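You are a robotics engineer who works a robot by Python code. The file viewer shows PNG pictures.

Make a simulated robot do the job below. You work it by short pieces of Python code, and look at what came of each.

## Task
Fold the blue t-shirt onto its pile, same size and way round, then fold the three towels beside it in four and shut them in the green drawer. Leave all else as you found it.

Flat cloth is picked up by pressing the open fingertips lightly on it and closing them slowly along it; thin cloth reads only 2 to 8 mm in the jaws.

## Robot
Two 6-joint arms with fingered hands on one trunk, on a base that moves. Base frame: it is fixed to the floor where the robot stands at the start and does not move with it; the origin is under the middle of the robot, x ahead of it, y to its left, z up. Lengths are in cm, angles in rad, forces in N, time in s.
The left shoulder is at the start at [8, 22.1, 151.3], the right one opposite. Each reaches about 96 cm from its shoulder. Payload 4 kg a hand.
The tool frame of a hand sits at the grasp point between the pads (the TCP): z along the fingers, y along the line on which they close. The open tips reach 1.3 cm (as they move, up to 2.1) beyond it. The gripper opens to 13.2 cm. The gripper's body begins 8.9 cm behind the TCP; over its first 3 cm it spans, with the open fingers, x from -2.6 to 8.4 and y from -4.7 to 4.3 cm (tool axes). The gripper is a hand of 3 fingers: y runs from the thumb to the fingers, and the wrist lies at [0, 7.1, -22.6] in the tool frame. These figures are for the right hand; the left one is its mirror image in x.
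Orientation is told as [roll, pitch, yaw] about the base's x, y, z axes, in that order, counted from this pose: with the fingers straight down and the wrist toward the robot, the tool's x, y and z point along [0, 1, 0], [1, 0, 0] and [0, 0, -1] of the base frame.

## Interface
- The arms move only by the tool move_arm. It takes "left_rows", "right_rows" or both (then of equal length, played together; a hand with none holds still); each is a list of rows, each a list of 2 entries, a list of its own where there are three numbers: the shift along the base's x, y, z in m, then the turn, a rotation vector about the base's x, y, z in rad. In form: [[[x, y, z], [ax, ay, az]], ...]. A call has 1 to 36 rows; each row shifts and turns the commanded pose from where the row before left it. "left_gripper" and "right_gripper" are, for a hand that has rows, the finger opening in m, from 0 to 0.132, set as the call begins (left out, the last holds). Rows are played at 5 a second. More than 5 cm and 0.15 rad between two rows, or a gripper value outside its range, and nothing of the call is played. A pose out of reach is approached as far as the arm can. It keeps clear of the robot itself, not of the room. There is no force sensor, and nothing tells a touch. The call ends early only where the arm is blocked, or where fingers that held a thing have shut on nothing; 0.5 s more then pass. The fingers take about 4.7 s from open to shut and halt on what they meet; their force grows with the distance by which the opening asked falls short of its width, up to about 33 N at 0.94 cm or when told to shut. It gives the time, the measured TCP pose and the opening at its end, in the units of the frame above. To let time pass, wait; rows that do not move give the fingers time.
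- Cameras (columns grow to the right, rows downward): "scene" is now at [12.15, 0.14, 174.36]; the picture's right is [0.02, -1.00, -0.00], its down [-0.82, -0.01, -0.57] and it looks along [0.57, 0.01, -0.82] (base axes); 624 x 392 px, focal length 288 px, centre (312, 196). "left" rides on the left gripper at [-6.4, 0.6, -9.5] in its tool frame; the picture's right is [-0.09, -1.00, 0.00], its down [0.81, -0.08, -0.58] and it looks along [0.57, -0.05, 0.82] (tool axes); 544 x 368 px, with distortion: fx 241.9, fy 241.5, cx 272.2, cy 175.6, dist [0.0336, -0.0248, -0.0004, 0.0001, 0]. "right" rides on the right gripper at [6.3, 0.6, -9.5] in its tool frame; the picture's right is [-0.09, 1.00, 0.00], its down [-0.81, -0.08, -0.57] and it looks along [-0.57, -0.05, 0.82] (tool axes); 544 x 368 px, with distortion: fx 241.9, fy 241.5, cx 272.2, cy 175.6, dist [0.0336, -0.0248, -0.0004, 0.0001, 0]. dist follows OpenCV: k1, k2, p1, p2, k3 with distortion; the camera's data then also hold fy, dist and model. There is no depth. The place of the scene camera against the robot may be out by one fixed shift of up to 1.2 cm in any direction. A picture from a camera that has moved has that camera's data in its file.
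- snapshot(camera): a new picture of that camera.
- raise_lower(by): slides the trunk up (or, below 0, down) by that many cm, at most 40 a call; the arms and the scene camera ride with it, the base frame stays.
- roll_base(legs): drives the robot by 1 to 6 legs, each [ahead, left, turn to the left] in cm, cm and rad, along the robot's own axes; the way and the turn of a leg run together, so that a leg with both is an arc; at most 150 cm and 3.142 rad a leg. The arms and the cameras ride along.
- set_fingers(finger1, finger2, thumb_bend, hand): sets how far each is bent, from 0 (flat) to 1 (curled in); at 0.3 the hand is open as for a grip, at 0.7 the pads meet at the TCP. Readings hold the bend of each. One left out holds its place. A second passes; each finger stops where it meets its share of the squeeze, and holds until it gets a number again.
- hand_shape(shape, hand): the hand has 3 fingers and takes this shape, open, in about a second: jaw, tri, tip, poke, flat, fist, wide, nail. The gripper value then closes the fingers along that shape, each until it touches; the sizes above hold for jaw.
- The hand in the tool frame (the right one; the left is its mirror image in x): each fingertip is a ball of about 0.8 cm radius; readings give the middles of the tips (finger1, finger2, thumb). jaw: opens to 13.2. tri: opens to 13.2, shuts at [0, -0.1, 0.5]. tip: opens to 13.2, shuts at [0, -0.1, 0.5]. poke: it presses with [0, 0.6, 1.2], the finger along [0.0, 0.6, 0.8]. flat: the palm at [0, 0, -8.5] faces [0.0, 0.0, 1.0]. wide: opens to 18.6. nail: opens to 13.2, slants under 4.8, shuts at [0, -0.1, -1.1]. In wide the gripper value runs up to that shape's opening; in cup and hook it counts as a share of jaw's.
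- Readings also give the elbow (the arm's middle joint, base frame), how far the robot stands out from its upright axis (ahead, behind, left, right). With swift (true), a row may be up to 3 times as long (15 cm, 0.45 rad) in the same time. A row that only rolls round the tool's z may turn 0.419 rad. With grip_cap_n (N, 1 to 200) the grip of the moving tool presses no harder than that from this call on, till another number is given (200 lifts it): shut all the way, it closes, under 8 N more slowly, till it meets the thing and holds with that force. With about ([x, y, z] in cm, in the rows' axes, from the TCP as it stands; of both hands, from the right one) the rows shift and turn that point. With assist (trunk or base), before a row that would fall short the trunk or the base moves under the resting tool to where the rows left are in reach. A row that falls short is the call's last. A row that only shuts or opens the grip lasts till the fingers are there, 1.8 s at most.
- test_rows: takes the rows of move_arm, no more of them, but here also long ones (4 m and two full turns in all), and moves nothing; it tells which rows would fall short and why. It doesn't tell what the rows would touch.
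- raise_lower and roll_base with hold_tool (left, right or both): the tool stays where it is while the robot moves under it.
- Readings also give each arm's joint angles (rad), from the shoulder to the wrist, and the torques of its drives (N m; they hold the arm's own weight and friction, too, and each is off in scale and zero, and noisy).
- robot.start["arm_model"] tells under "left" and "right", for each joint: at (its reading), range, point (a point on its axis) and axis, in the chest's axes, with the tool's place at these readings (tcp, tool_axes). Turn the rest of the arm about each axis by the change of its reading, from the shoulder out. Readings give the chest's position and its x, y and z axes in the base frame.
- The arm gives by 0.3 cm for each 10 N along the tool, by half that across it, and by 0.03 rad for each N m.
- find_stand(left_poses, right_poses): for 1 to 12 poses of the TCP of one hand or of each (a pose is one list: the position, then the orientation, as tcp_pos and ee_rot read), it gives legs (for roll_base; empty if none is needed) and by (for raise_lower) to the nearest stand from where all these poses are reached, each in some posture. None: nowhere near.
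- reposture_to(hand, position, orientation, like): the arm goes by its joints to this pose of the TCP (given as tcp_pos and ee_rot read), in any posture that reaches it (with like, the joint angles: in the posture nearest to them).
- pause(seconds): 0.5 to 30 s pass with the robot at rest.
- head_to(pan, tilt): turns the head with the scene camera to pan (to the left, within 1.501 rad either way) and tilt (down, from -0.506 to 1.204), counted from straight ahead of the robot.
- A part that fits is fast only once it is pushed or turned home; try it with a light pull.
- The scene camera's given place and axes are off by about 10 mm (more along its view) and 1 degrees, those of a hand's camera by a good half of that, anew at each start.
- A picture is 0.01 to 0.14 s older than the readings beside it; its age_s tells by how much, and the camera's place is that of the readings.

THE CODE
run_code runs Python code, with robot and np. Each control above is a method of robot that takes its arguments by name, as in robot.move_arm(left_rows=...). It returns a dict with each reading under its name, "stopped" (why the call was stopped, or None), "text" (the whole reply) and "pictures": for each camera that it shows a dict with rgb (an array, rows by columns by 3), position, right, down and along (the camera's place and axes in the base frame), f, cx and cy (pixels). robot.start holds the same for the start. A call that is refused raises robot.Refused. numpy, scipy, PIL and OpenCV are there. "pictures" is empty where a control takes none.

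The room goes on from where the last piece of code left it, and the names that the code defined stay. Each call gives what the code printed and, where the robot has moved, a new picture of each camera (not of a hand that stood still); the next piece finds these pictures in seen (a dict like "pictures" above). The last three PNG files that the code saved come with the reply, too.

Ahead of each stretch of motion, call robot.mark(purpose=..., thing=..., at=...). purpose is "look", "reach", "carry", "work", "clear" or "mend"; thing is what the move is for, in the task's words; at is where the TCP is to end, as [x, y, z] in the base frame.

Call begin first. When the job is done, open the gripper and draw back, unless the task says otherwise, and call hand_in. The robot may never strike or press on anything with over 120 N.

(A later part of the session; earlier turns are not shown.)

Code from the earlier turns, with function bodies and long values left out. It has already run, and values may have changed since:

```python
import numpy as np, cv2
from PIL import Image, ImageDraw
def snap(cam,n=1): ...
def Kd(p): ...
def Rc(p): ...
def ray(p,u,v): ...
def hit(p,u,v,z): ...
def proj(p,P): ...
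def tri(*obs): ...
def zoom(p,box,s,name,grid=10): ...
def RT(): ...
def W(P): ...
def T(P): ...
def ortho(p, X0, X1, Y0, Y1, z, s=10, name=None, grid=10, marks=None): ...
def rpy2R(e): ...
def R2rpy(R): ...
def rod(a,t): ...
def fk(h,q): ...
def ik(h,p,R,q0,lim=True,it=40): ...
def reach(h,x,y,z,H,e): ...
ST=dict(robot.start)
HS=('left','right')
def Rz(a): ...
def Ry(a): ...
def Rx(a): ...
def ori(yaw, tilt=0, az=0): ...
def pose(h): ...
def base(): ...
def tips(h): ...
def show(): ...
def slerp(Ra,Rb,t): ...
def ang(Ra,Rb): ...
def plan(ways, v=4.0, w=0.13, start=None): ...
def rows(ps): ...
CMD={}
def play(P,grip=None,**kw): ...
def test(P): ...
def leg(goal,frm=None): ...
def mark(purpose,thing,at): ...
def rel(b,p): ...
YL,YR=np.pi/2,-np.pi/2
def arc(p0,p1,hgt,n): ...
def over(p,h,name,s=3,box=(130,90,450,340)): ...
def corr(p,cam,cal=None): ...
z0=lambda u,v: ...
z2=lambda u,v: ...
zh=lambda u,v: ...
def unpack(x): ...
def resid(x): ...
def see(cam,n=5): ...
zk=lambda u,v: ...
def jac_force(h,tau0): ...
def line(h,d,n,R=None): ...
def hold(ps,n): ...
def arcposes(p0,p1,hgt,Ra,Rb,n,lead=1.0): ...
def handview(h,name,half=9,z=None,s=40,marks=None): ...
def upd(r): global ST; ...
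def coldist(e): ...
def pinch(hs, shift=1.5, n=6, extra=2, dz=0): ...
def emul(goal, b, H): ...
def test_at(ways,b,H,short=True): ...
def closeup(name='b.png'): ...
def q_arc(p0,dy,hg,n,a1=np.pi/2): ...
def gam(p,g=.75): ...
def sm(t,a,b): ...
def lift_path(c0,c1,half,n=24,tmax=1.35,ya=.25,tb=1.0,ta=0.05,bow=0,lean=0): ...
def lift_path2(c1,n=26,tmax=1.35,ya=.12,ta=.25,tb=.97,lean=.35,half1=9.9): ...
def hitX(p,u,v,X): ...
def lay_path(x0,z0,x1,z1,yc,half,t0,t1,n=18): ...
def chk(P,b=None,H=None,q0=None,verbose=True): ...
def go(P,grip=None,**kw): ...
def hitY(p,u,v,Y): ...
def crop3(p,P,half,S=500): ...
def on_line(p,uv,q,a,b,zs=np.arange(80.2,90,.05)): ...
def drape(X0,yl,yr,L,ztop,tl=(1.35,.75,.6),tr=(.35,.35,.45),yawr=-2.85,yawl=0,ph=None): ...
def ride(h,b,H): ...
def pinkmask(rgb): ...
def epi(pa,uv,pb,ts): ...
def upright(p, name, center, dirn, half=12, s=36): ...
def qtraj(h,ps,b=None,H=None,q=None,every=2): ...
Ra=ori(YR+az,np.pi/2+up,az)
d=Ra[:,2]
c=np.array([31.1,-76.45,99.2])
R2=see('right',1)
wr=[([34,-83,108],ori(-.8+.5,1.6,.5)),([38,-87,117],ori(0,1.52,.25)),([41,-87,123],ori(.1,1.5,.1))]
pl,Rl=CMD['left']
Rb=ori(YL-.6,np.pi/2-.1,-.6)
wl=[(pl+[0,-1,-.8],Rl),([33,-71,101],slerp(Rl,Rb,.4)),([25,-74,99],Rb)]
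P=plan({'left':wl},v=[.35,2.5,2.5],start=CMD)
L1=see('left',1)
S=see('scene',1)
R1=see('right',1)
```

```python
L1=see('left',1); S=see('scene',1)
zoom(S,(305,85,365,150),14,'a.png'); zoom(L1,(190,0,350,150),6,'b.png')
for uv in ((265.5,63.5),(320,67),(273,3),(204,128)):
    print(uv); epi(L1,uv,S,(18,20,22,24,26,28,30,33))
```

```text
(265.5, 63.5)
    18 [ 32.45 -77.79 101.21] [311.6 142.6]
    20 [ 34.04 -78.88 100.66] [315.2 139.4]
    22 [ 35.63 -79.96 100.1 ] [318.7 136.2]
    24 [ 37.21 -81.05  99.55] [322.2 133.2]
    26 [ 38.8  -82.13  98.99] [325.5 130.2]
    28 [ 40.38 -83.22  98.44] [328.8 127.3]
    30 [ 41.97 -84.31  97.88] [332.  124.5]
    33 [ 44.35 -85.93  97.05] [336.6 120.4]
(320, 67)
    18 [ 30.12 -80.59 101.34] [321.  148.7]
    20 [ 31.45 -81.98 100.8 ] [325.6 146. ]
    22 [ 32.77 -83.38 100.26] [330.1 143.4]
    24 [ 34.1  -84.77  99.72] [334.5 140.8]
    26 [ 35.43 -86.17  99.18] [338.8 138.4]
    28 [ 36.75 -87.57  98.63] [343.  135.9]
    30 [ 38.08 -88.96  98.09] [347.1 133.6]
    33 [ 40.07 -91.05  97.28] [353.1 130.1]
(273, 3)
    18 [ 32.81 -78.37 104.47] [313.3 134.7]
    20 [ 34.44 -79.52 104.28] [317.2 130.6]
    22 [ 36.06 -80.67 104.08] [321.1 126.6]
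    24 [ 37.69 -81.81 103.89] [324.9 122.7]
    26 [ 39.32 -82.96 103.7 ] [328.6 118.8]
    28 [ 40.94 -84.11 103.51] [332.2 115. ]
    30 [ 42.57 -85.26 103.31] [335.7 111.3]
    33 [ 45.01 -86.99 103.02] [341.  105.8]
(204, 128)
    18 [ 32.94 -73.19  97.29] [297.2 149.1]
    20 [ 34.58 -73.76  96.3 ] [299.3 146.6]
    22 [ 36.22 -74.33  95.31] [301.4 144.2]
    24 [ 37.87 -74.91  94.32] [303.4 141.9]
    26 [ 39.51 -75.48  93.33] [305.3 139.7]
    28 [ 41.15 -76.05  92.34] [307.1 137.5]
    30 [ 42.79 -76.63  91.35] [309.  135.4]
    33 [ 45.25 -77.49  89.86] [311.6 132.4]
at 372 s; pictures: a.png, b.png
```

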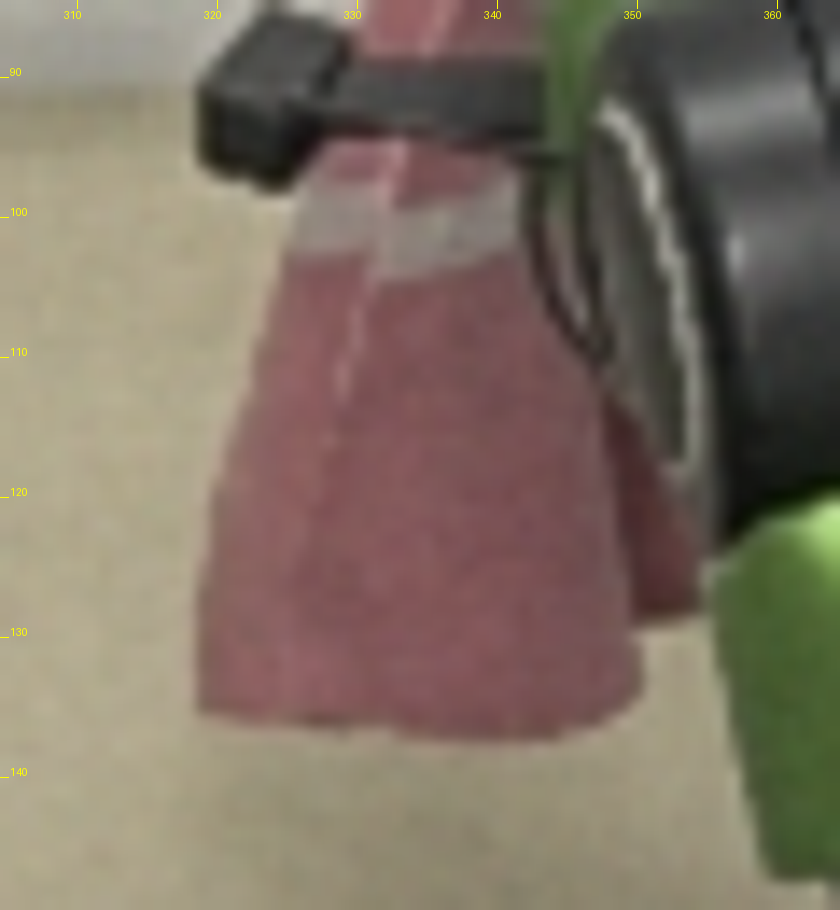

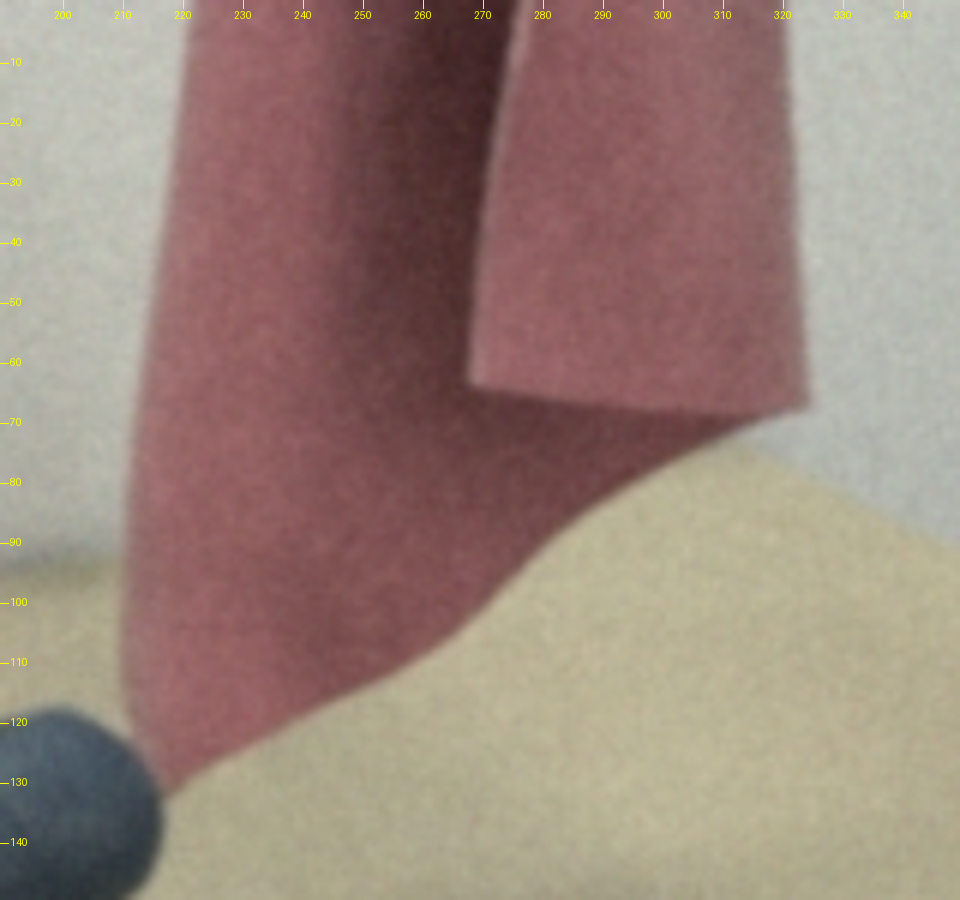

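```python
azl=-1.12
Rb=ori(YL+azl,np.pi/2+.05,azl); d=Rb[:,2]; g=np.array([37.3,-83.5,101.6]); c=g-.5*d
qtraj('left',plan({'left':[(c-d*7,Rb),(c,Rb),([38,-72,106],ori(.2,1.55,-.6)),([36,-62,112],ori(-.15,1.3,-.15))]},start=CMD)['left'],every=3)
P=plan({'left':[(c-d*7.5,Rb)]},v=3,start=CMD)
mark('reach','pink towel, second corner',c)
r=go(P,{'left':4.5})
L1=see('left',1); S=see('scene',1)
Image.fromarray(L1['rgb']).resize((1088,736),Image.BICUBIC).save('c.png'); zoom(S,(285,85,365,160),11,'a.png')
```

```text
0 [ 25. -74.  99.] [ 0.07 -0.04  1.39  1.54 -1.35 -0.14] e 0.0 wrist z 101
   3 [ 30. -76. 100.] [ 0.09  0.33  0.88  1.52 -1.69 -0.34] e 0.0 wrist z 101
   6 [ 36. -80. 101.] [ 0.02  0.59  0.54  1.48 -1.82 -0.48] e 3.1 wrist z 103
   9 [ 37. -80. 103.] [ 0.    0.69  0.39  1.4  -1.62 -0.64] e 0.0 wrist z 104
   12 [ 38. -76. 104.] [ 0.04  0.38  1.06  1.25 -1.45 -0.45] e 0.0 wrist z 109
   15 [ 38. -72. 106.] [ 0.06  0.23  1.36  1.05 -1.26 -0.43] e 0.0 wrist z 111
   18 [ 37. -68. 109.] [ 0.05  0.16  1.67  0.62 -1.31 -0.22] e 0.0 wrist z 119
   21 [ 36. -63. 111.] [-0.01  0.12  1.86  0.21 -1.4  -0.12] e 0.0 wrist z 124
   22 [ 36. -62. 112.] [-0.03  0.12  1.9   0.07 -1.43 -0.11] e 0.0 wrist z 125
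  left NOT OK err 2.16 margin 0.13 (j5) step 0.34 elbow z 112 Y -56 col 17.9 wrist Y -53 X 28 [5] q [ 0.09  0.57  0.55  1.45 -1.88 -0.49]
Traceback (most recent call last):
  File "code129", line 6, in <module>
    r=go(P,{'left':4.5})
  File "code62", line 18, in go
    r=chk(P); assert all(r[h][5] for h in P),'path not ok'
                     ~~~^^^^^^^^^^^^^^^^^^^^
AssertionError: path not ok
at 372 s; pictures: none, as the robot has not moved
```

```python
for azl in (-1.12,-1.0,-.9):
    Rb=ori(YL+azl,np.pi/2-.05,azl); d=Rb[:,2]; c=g-.5*d
    P=plan({'left':[(c-d*7.5,Rb),(c,Rb),(c+d*1,Rb)]},v=1.5,w=.07,start=CMD)
    print(azl); chk(P); print(robot.test_rows(left_rows=rows(P['left'])[:36])['text'][:200])
```

```text
-1.12
  left NOT OK err 3.25 margin 0.18 (j3) step 0.43 elbow z 112 Y -55 col 17.9 wrist Y -53 X 31 [9, 10, 11, 12, 13, 14] q [-0.05  0.68  0.43  1.44 -1.73 -0.43]
left hand would fall short: row 10, 11, 12, 13, 14 (row 10: the arm is stretched; short by 1.3 cm and 0.0 rad; the last pose is in reach with the trunk moved by -15.0 cm; with assist the robot looks f
-1.0
  left NOT OK err 1.25 margin 0.26 (j5) step 0.17 elbow z 112 Y -56 col 17.9 wrist Y -54 X 30 [11, 12] q [-0.06  0.69  0.36  1.5  -1.61 -0.48]
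left hand would fall short: row 12 (row 12: the arm is stretched; short by 0.9 cm and 0.0 rad; the last pose is in reach with the trunk moved by -10.0 cm; with assist the robot looks for a place from 
-0.9
  left OK err 0.01 margin 0.37 (j5) step 0.11 elbow z 112 Y -57 col 17.9 wrist Y -55 X 29  q [-0.07  0.62  0.47  1.56 -1.51 -0.45]
every row is in reach
left fingertips at the last pose, as now bent (base frame): [[111.6, -61.6, 102.8], [111.6, -61.6, 100.4], [104.8, -65.3, 101.6]]
at 372 s; pictures: scene
```

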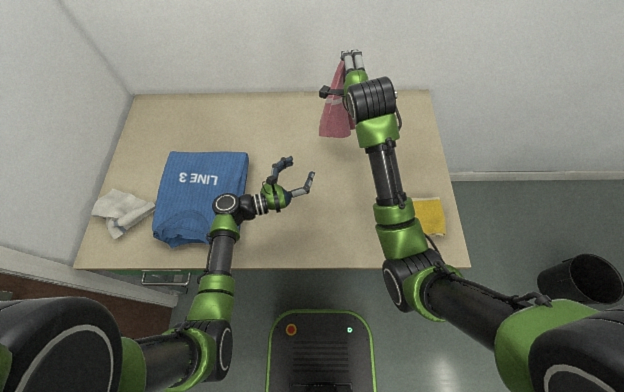

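```python
azl=-1.0
Rb=ori(YL+azl,np.pi/2,azl); d=Rb[:,2]
g=np.array([33.7,-82.2,101.6]); c=g-.5*d
n=12; ss=[(1-np.cos(np.pi*i/n))/2 for i in range(n+1)]
pr,Rr=CMD['right']; pl,Rl=CMD['left']; pr1=np.array([38.5,-84,123]); Rr1=Rz(.4)@Rr
P={'right':[(pr+(pr1-pr)*s,slerp(Rr,Rr1,s)) for s in ss],'left':[(pl+(c-d*8-pl)*s,slerp(Rl,Rb,s)) for s in ss]}
chk(plan({'left':[(c-d*8,Rb),(c+d,Rb)]},v=1.5,w=.07,start=CMD))
mark('reach','pink towel, second corner',c)
r=go(P,{'left':4.5})
r=upd(robot.pause(seconds=1))
L1=see('left',1); S=see('scene',1)
Image.fromarray(L1['rgb']).resize((1088,736),Image.BICUBIC).save('c.png'); zoom(S,(285,85,365,170),10,'a.png')
```

```text
left OK err 0.01 margin 0.21 (j5) step 0.11 elbow z 112 Y -56 col 17.9 wrist Y -52 X 28  q [-0.04  0.56  0.54  1.53 -1.65 -0.47]
  right OK err 0.02 margin 0.59 (j5) step 0.06 elbow z 115 Y -98 col 27.0 wrist Y -89 X 19  q [-0.17  0.28  1.9   0.24 -1.41 -0.27]
  left OK err 0.01 margin 0.21 (j5) step 0.07 elbow z 112 Y -56 col 17.9 wrist Y -52 X 23  q [ 0.12  0.34  0.9   1.49 -1.8  -0.33]
at 377 s; pictures: scene, right, left, c.png, a.png
```

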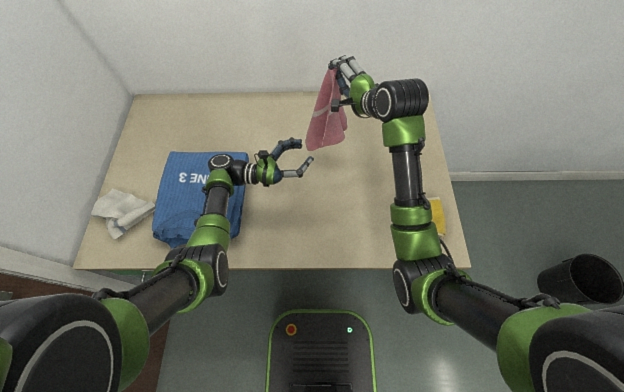

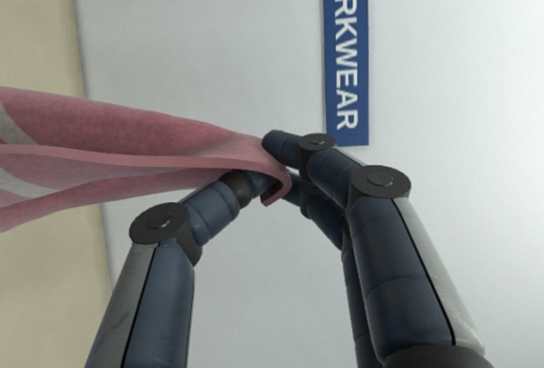

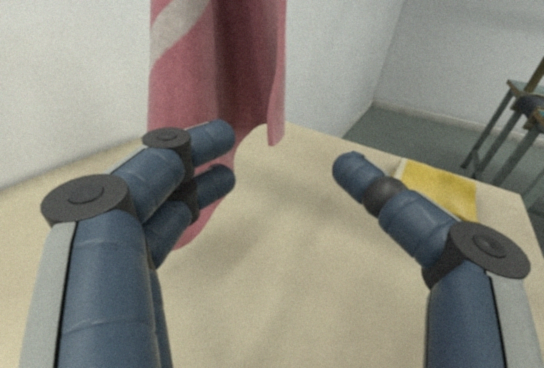

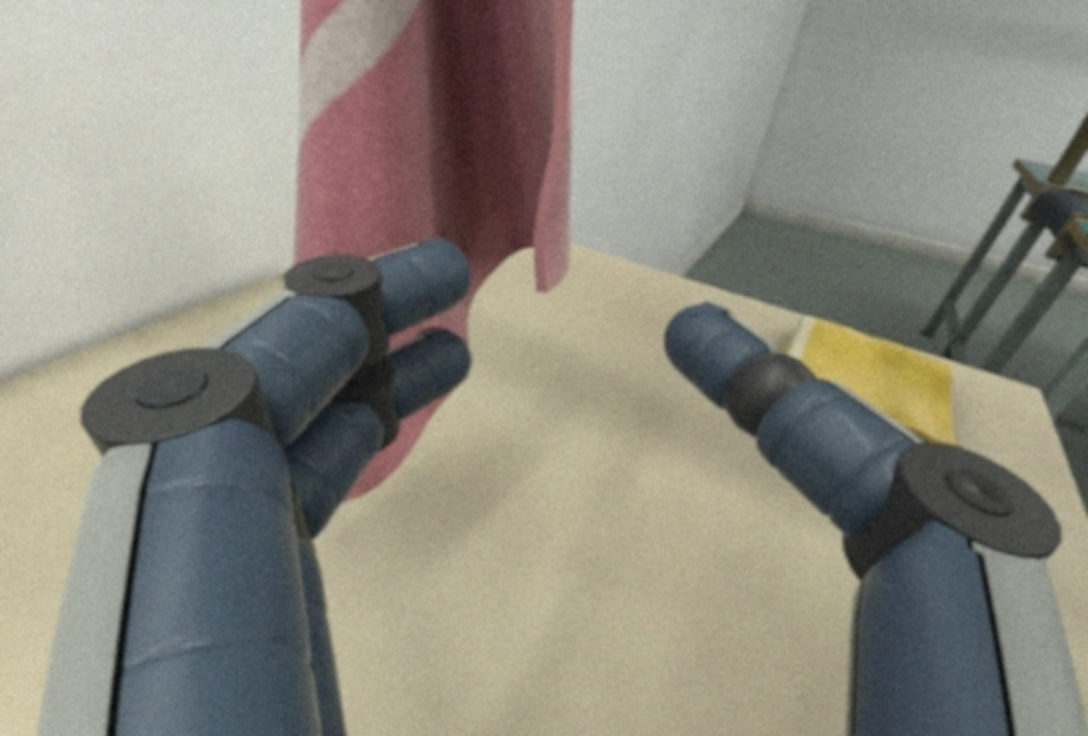

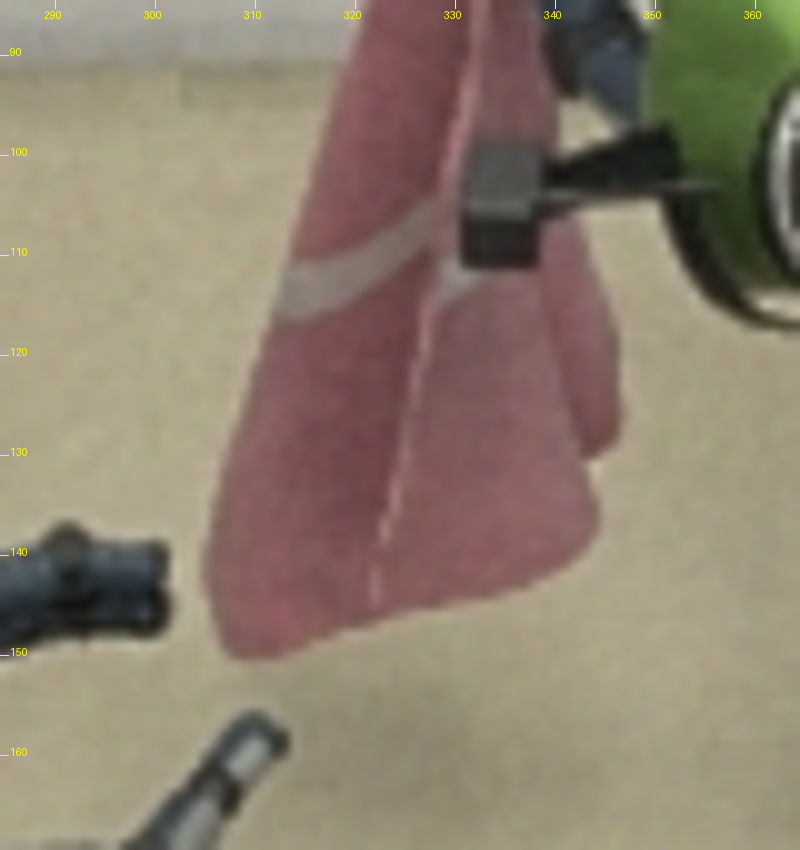

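```python
X_,e=tri((L1,270,146),(S,321.5,146)); B=T(X_); print(B,e)
X2,e=tri((L1,276,70),(S,324,133)); print(T(X2),e)
g=B+d*2.0+np.array([0,0,2.1])+np.array([.1,-.1,0]); c=g-.5*d; print(g,c)
assert np.linalg.norm(g-[33.7,-82.2,101.6])<3
r=go(plan({'left':[(c-d*3,Rb),(c,Rb)]},v=[1.8,1],start=CMD),{'left':3})
La=see('left',1)
Image.fromarray(La['rgb']).resize((1088,736),Image.BICUBIC).save('c.png')
S=see('scene',1); zoom(S,(285,85,365,170),10,'a.png')
```

```text
[ 33.03 -80.77  98.96] [0.18, 0.18]
[ 33.55 -81.48 104.35] [0.04, 0.04]
[ 34.21 -82.55 101.06] [ 33.94 -82.13 101.06]
  left OK err 0.01 margin 0.21 (j5) step 0.07 elbow z 116 Y -56 col 31.0 wrist Y -52 X 28  q [-0.03  0.58  0.48  1.52 -1.66 -0.51]
at 379 s; pictures: scene, left, c.png, a.png
```

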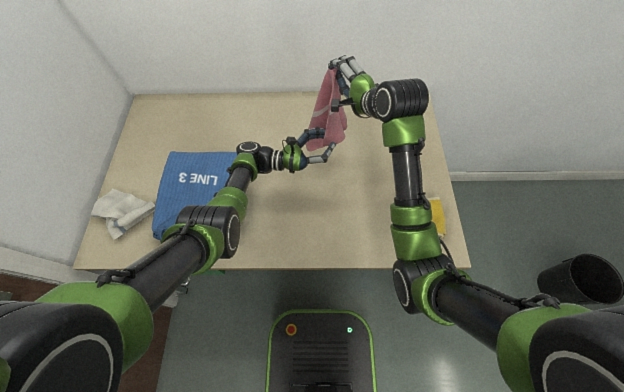

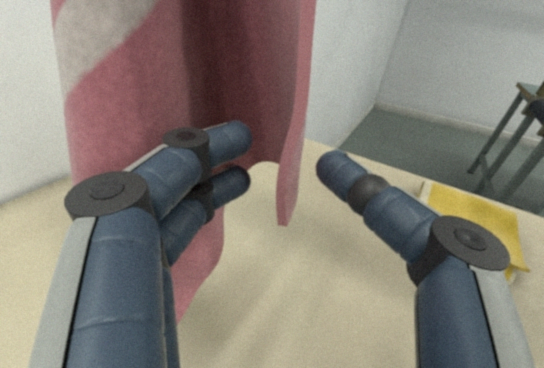

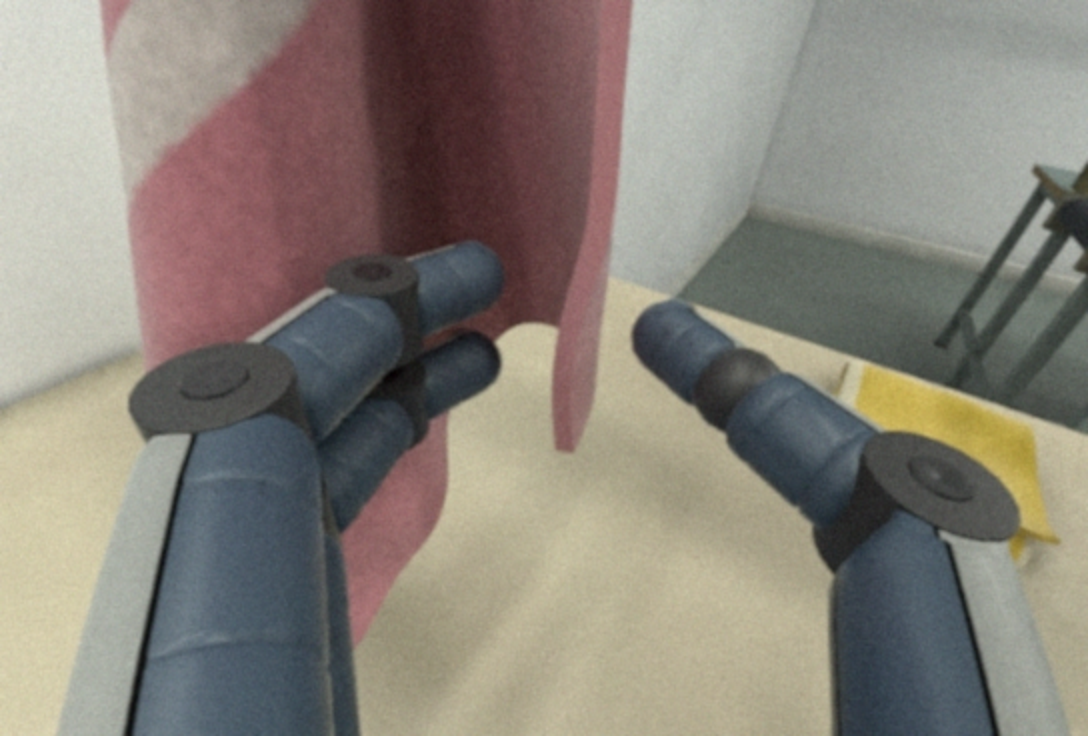

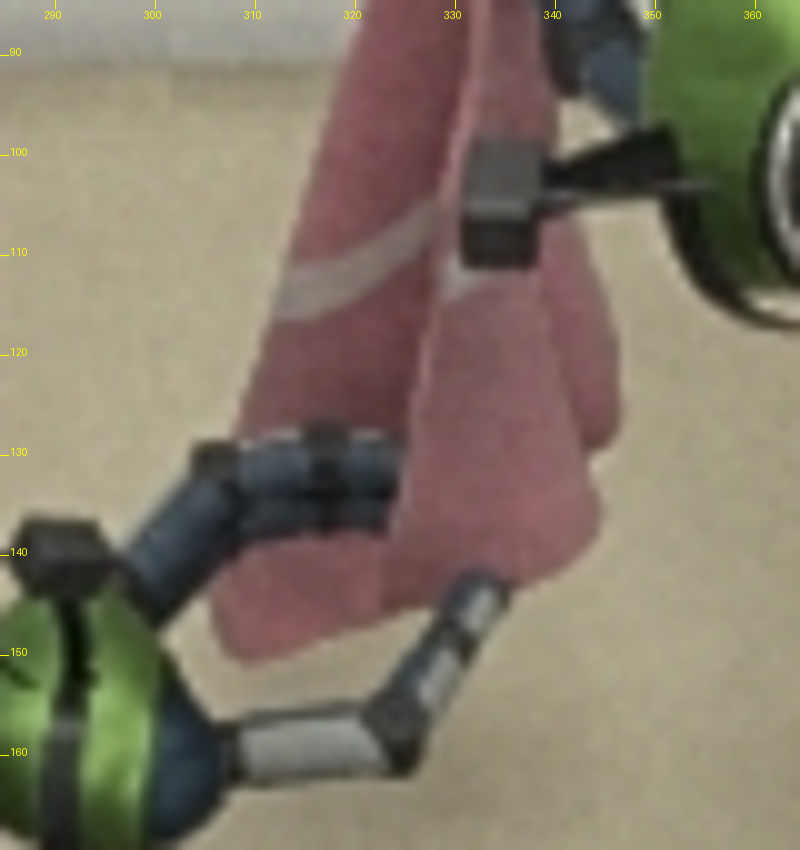

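```python
r=play({'left':hold([CMD['left']],7)},{'left':0})
print(ST['left_width'],(tips('left')-pose('left')[0])@pose('left')[1])
def RL(t): return ori(0,t)@Ry(-.12)
def RR(t): return ori(0,t)@Ry(-.2)
print(RR(1.3)[:,2],RL(1.3)[:,2])
def drape2(X0,yl,yr,L=26,t=(1.25,.8,.62)):
    z0=80.3
    p1=[(X0-6,z0+L+2),(X0-3,z0+L-1.5),(X0+3,z0+L-5.5),(X0+9.5,z0+L-10.5),(X0+L-7.5,z0+9.8)]
    p2=[(X0+13,z0+10.3),(X0+8.3,z0+9.2),(X0+4.7,z0+7),(X0+2.8,z0+4.7),(X0+1.6,z0+2.7)]
    out=[]
    for ps,a,b in ((p1,0,1),(p2,1,2)):
        w={'left':[],'right':[]}
        for i,(X,z) in enumerate(ps):
            s=i/(len(ps)-1) if a==0 else (i+1)/len(ps); tt=t[a]+(t[b]-t[a])*s
            w['left'].append(([X,yl,z],RL(tt))); w['right'].append(([X,yr,z],RR(tt)))
        out.append(w)
    return out
w1,w2=drape2(20,-68.2,-91.8)
pre={'left':[([33,-75,104],slerp(Rb,RL(1.4),.4)),([27,-69.5,110],slerp(Rb,RL(1.4),.8)),([19,-68.2,111],RL(1.33))],
     'right':[([35,-88,120.5],slerp(CMD['right'][1],RR(1.4),.4)),([27.5,-91,115],slerp(CMD['right'][1],RR(1.4),.8)),([19,-91.8,111],RR(1.33))]}
P=plan({h:pre[h]+w1[h]+w2[h] for h in HS},v=2.5,start=CMD)
chk(P)
print([round(float(np.linalg.norm(a[0]-b[0])),1) for a,b in zip(P['left'],P['right'])][:20])
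def camgap(P):
    out=[]
    for (pl,Rl),(pr,Rr) in zip(P['left'],P['right']):
        A=[pl+Rl@np.array(v) for v in ([-6.4,.6,-10.5],[0,0,-12],[0,0,-4])]; Bq=[pr+Rr@np.array(v) for v in ([6.3,.6,-10.5],[0,0,-12],[0,0,-4])]
        out.append(min(np.linalg.norm(a-b) for a in A for b in Bq))
    return np.round(out,1)
print(camgap(P))
```

```text
0.0 [[-1.18  0.68  0.55]
 [ 1.16  0.56  0.67]
 [-0.01 -0.97  0.5 ]]
[ 0.94 -0.2  -0.26] [ 0.96 -0.12 -0.27]
  left OK err 0.02 margin 0.22 (j3) step 0.31 elbow z 112 Y -53 col 13.3 wrist Y -57 X 28  q [-0.2   0.05  1.41  0.11 -1.52  0.12]
  right OK err 0.02 margin 0.29 (j3) step 0.15 elbow z 112 Y -96 col 15.0 wrist Y -87 X 27  q [-0.36  0.11  1.33 -0.11 -1.58  0.49]
[22.5, 21.8, 21.2, 20.9, 20.7, 20.8, 21.1, 20.6, 20.3, 20.4, 20.7, 21.3, 22.1, 22.3, 22.7, 23.1, 23.6, 23.6, 23.6, 23.6]
[20.  19.1 18.3 17.6 17.  16.5 16.2 15.  14.  13.2 12.6 12.2 12.  11.5 11.1 10.7 10.5 10.5 10.5 10.5 10.5 10.5 10.5 10.5 10.5 10.5 10.5 10.5 10.5 10.5 10.5
 10.5 10.5 10.5 10.5 10.5 10.5 10.5 10.5 10.5 10.5 10.5 10.5 10.5]
at 383 s; pictures: scene, left
```

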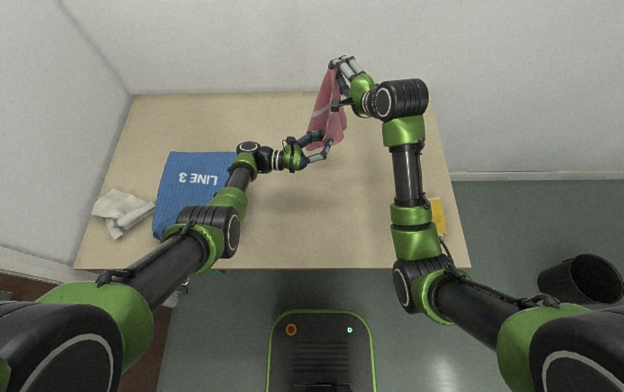

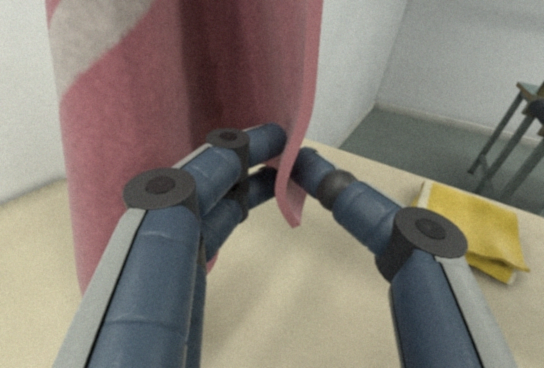

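```python
P=plan({h:pre[h]+w1[h][:1] for h in HS},v=[2.2,2.2,2.2,1.5],w=.11,start=CMD)
mark('work','pink towel, spread between both hands',w1['left'][0][0])
r=go(P); show()
S=see('scene',1); L1=see('left',1); R1=see('right',1)
zoom(S,(220,100,420,260),5,'a.png')
Image.fromarray(np.hstack([L1['rgb'],R1['rgb']])).resize((1632,552),Image.BICUBIC).save('b.png')
```

```text
left OK err 0.01 margin 0.22 (j3) step 0.27 elbow z 112 Y -53 col 13.3 wrist Y -57 X 28  q [-0.38 -0.45  2.35 -0.11 -1.36  0.27]
  right OK err 0.01 margin 0.29 (j3) step 0.06 elbow z 112 Y -100 col 15.0 wrist Y -87 X 19  q [-0.64 -0.34  2.27 -0.44 -1.57  0.73]
left [ 13.88 -68.29 108.42] rpy [-0.13 -1.25  0.01] w 0.0 q [-0.39 -0.47  2.36 -0.11 -1.35  0.28]
right [ 13.91 -91.83 108.35] rpy [-0.2  -1.25  0.  ] w 0.0 q [-0.65 -0.36  2.29 -0.45 -1.57  0.74]
base [-32.21 -79.87  -0.  ] H 150.02 t 388.7
at 390 s; pictures: scene, right, left, a.png, b.png
```

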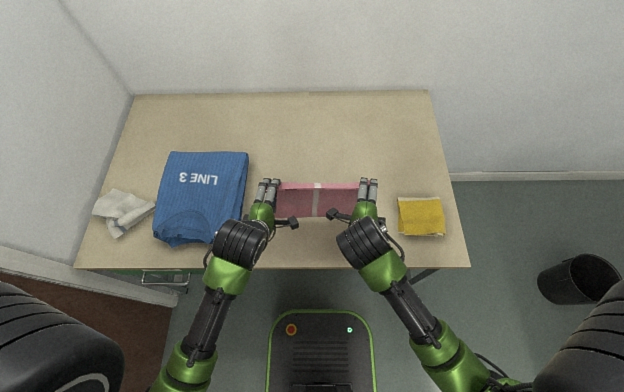

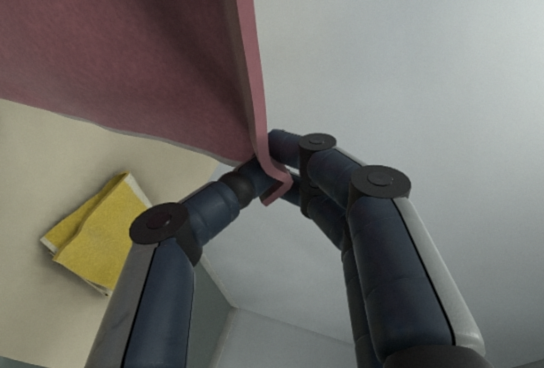

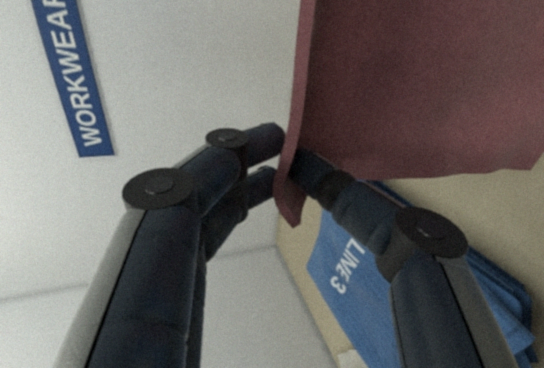

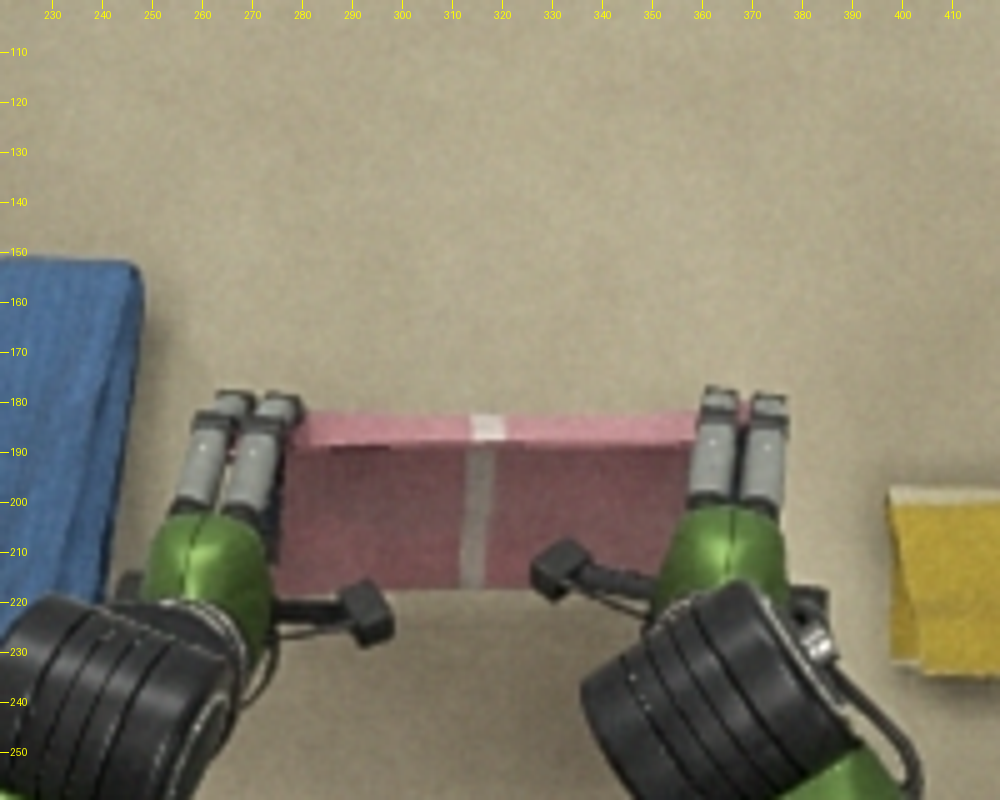

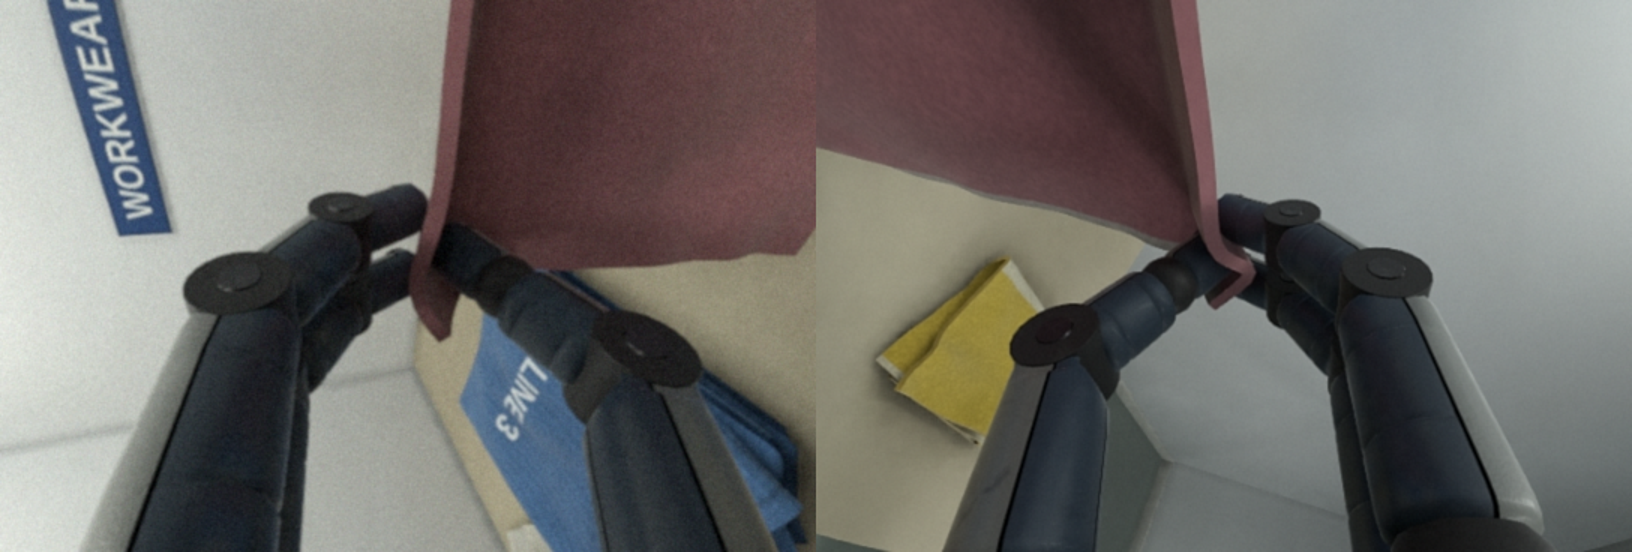

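```python
P=plan({h:w1[h][1:] for h in HS},v=[1.6,2,2.2,2.2],w=.1,start=CMD)
mark('work','pink towel, first fold',w1['left'][-1][0])
r=go(P); show()
S=see('scene',2); L1=see('left',1); R1=see('right',1)
ortho(S,5,55,-103,-57,80.6,16,'a.png',5)
Image.fromarray(np.hstack([L1['rgb'],R1['rgb']])).resize((1632,552),Image.BICUBIC).save('b.png')
```

```text
left OK err 0.01 margin 0.22 (j3) step 0.14 elbow z 112 Y -53 col 13.4 wrist Y -66 X 27  q [-0.15  0.41  1.08  0.08 -1.38  0.06]
  right OK err 0.01 margin 0.29 (j3) step 0.15 elbow z 112 Y -96 col 15.0 wrist Y -87 X 27  q [-0.28  0.47  0.98 -0.17 -1.41  0.44]
left [ 38.29 -68.24  90.24] rpy [-0.13 -0.81  0.  ] w 0.0 q [-0.15  0.37  1.15  0.08 -1.4   0.06]
right [ 38.4  -91.83  90.05] rpy [-0.19 -0.8  -0.01] w 0.0 q [-0.28  0.44  1.04 -0.17 -1.43  0.44]
base [-32.21 -79.87  -0.  ] H 150.02 t 393.7
at 394 s; pictures: scene, right, left, a.png, b.png
```

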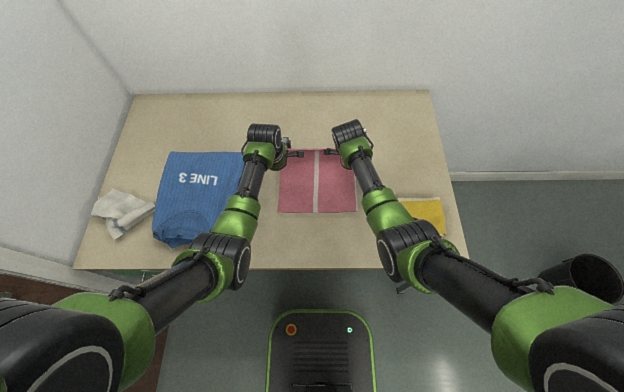

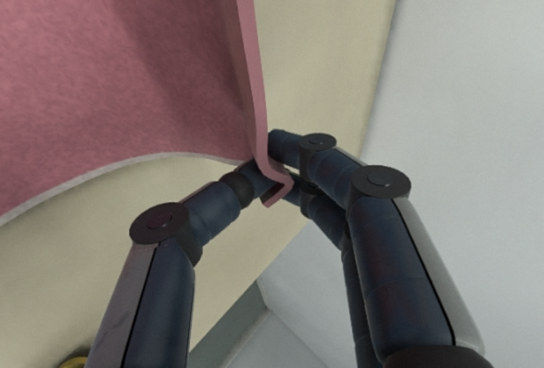

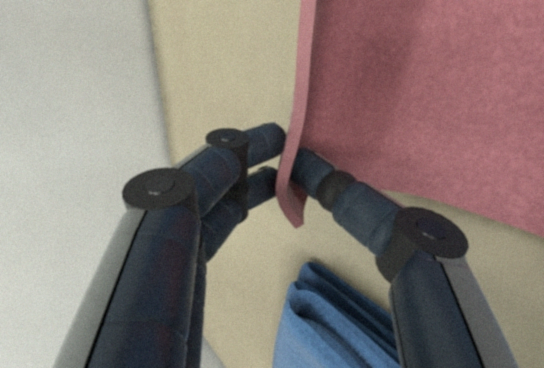

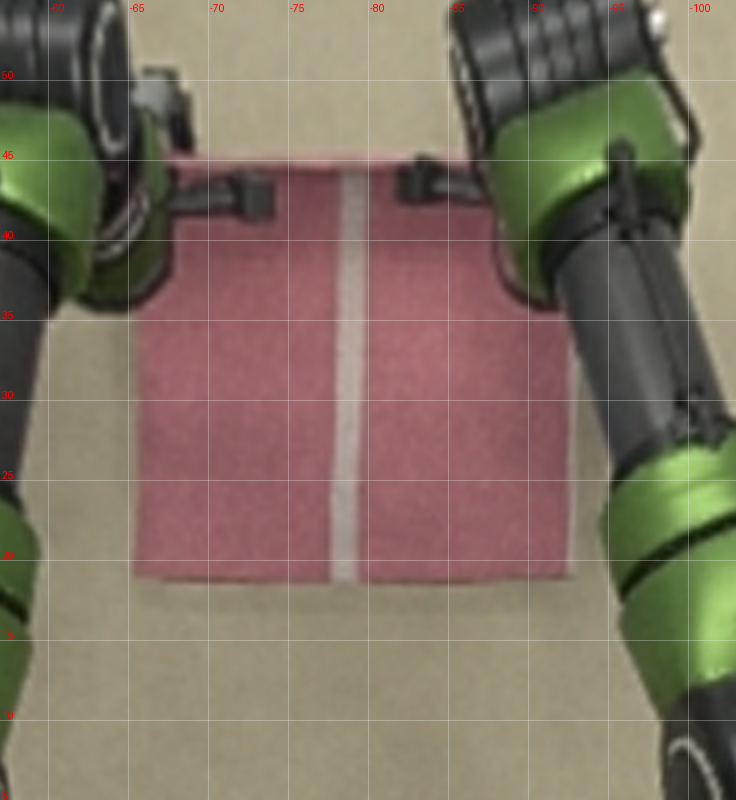

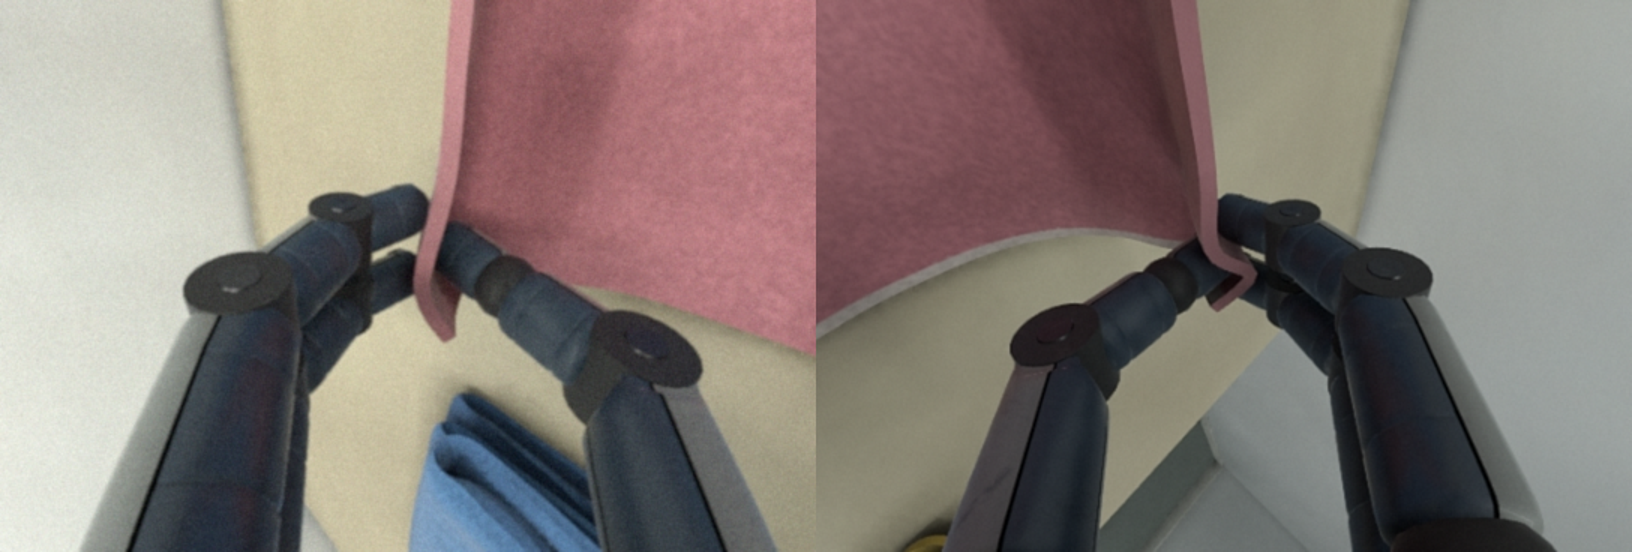

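```python
w1,w2=drape2(18.8,-67.5,-91.1)
for h in HS: w2[h][-1]=([20.3,w2[h][-1][0][1],83.2],w2[h][-1][1])
P=plan(w2,v=[2.3,2.3,2.2,1.6,1],w=.1,start=CMD)
mark('work','pink towel, first fold',w2['left'][-1][0])
r=go(P); show()
S=see('scene',2); L1=see('left',1); R1=see('right',1)
ortho(S,5,45,-103,-57,80.9,18,'a.png',5)
Image.fromarray(np.hstack([L1['rgb'],R1['rgb']])).resize((1632,552),Image.BICUBIC).save('b.png')
```

```text
left OK err 0.02 margin 0.43 (j5) step 0.11 elbow z 113 Y -59 col 19.1 wrist Y -65 X 27  q [-0.19  0.01  1.46  0.11 -1.54  0.11]
  right OK err 0.02 margin 0.38 (j5) step 0.11 elbow z 113 Y -96 col 20.3 wrist Y -87 X 27  q [-0.39  0.08  1.37 -0.11 -1.59  0.52]
left [ 20.16 -67.52  83.26] rpy [-0.12 -0.63  0.  ] w 0.0 q [-0.19 -0.01  1.49  0.11 -1.53  0.11]
right [ 20.15 -91.07  83.18] rpy [-0.2  -0.62 -0.  ] w 0.0 q [-0.39  0.07  1.4  -0.11 -1.59  0.52]
base [-32.21 -79.87  -0.  ] H 150.02 t 396.9
at 397 s; pictures: scene, right, left, a.png, b.png
```

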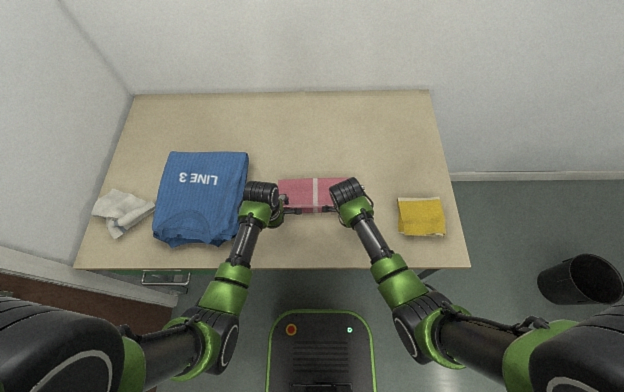

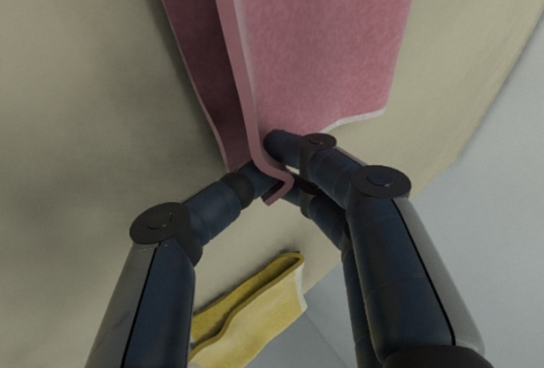

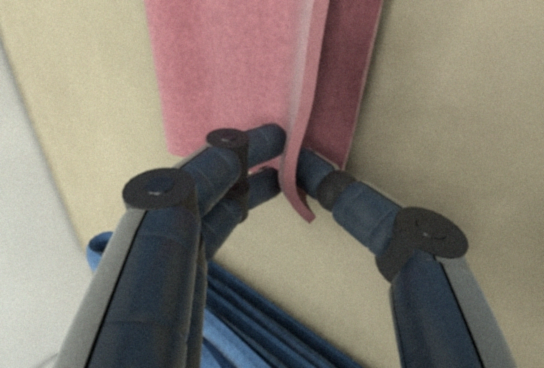

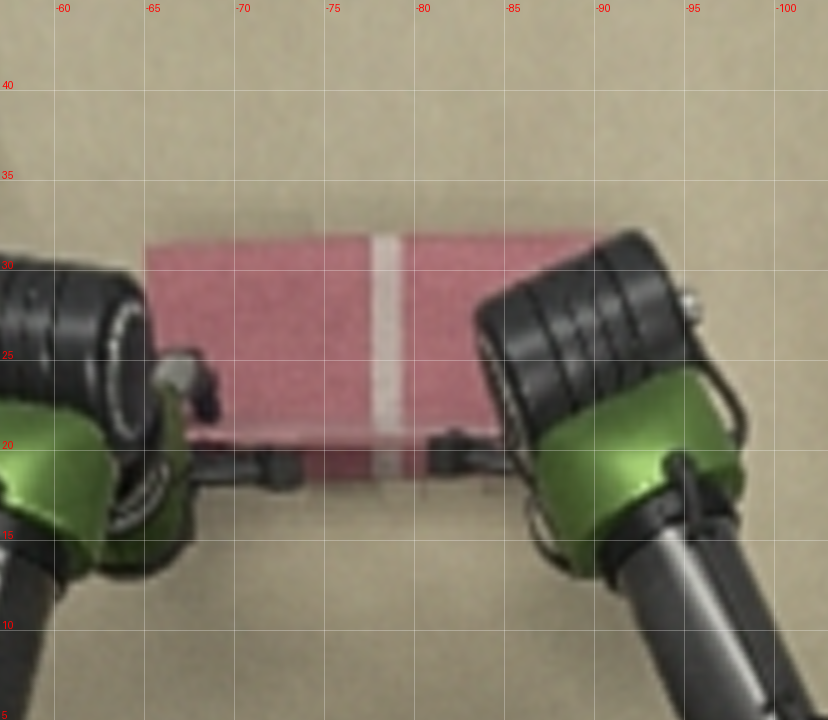

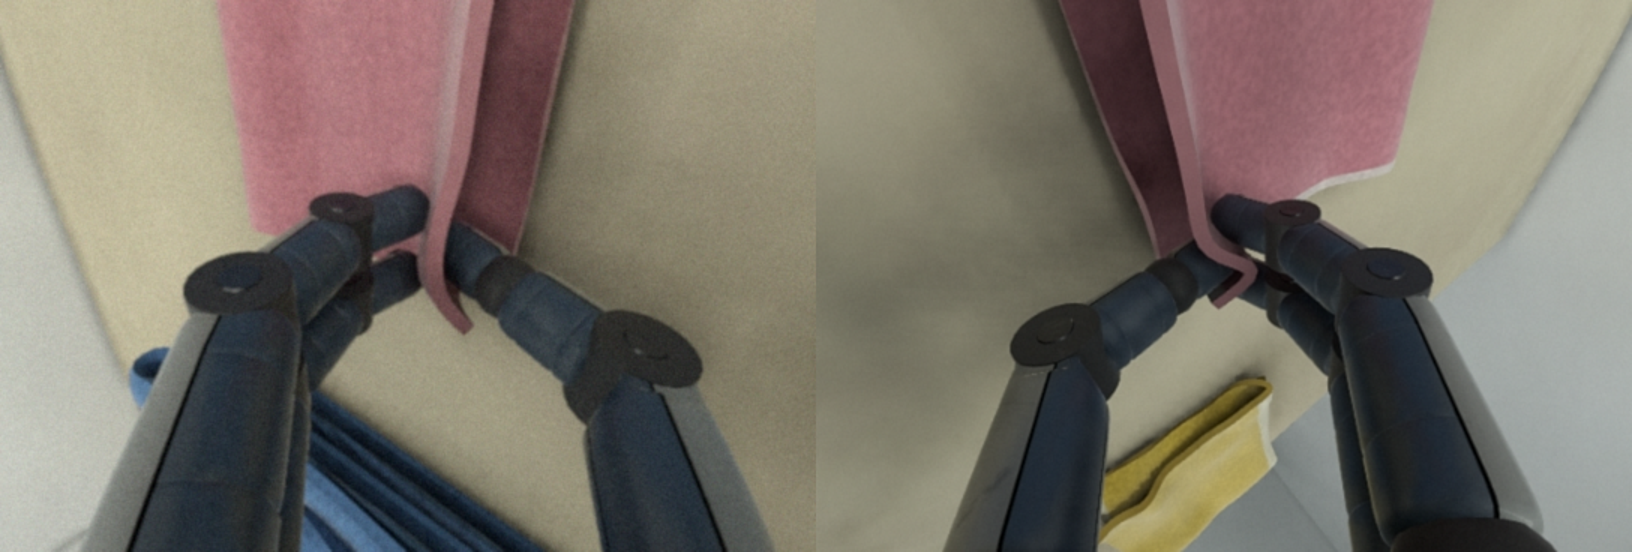

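```python
ws={}
for h in HS:
    p_,R_=CMD[h]; ws[h]=[(p_+[.3,0,.4],R_),(p_+[.2,0,.8],R_),(p_+[-1.6,0,.9],R_),(p_+[-3.5,0,1.6],R_),(p_+[-4.5,0,5.5],R_)]
P=plan(ws,v=[.17,.2,.6,.8,1.6],start=CMD)
mark('clear','pink towel',ws['left'][-1][0])
r=go(P,{'left':3,'right':3})
S=see('scene',3); L1=see('left',2); R1=see('right',2)
ortho(S,5,45,-103,-57,80.9,18,'a.png',5)
Image.fromarray(np.hstack([L1['rgb'],R1['rgb']])).resize((1632,552),Image.BICUBIC).save('b.png')
```

```text
left OK err 0.01 margin 0.30 (j5) step 0.05 elbow z 112 Y -58 col 15.5 wrist Y -65 X 13  q [-0.21 -0.12  1.76  0.11 -1.7   0.15]
  right OK err 0.01 margin 0.23 (j5) step 0.05 elbow z 112 Y -99 col 17.0 wrist Y -87 X 13  q [-0.44 -0.05  1.68 -0.1  -1.78  0.54]
at 401 s; pictures: scene, right, left, a.png, b.png
```

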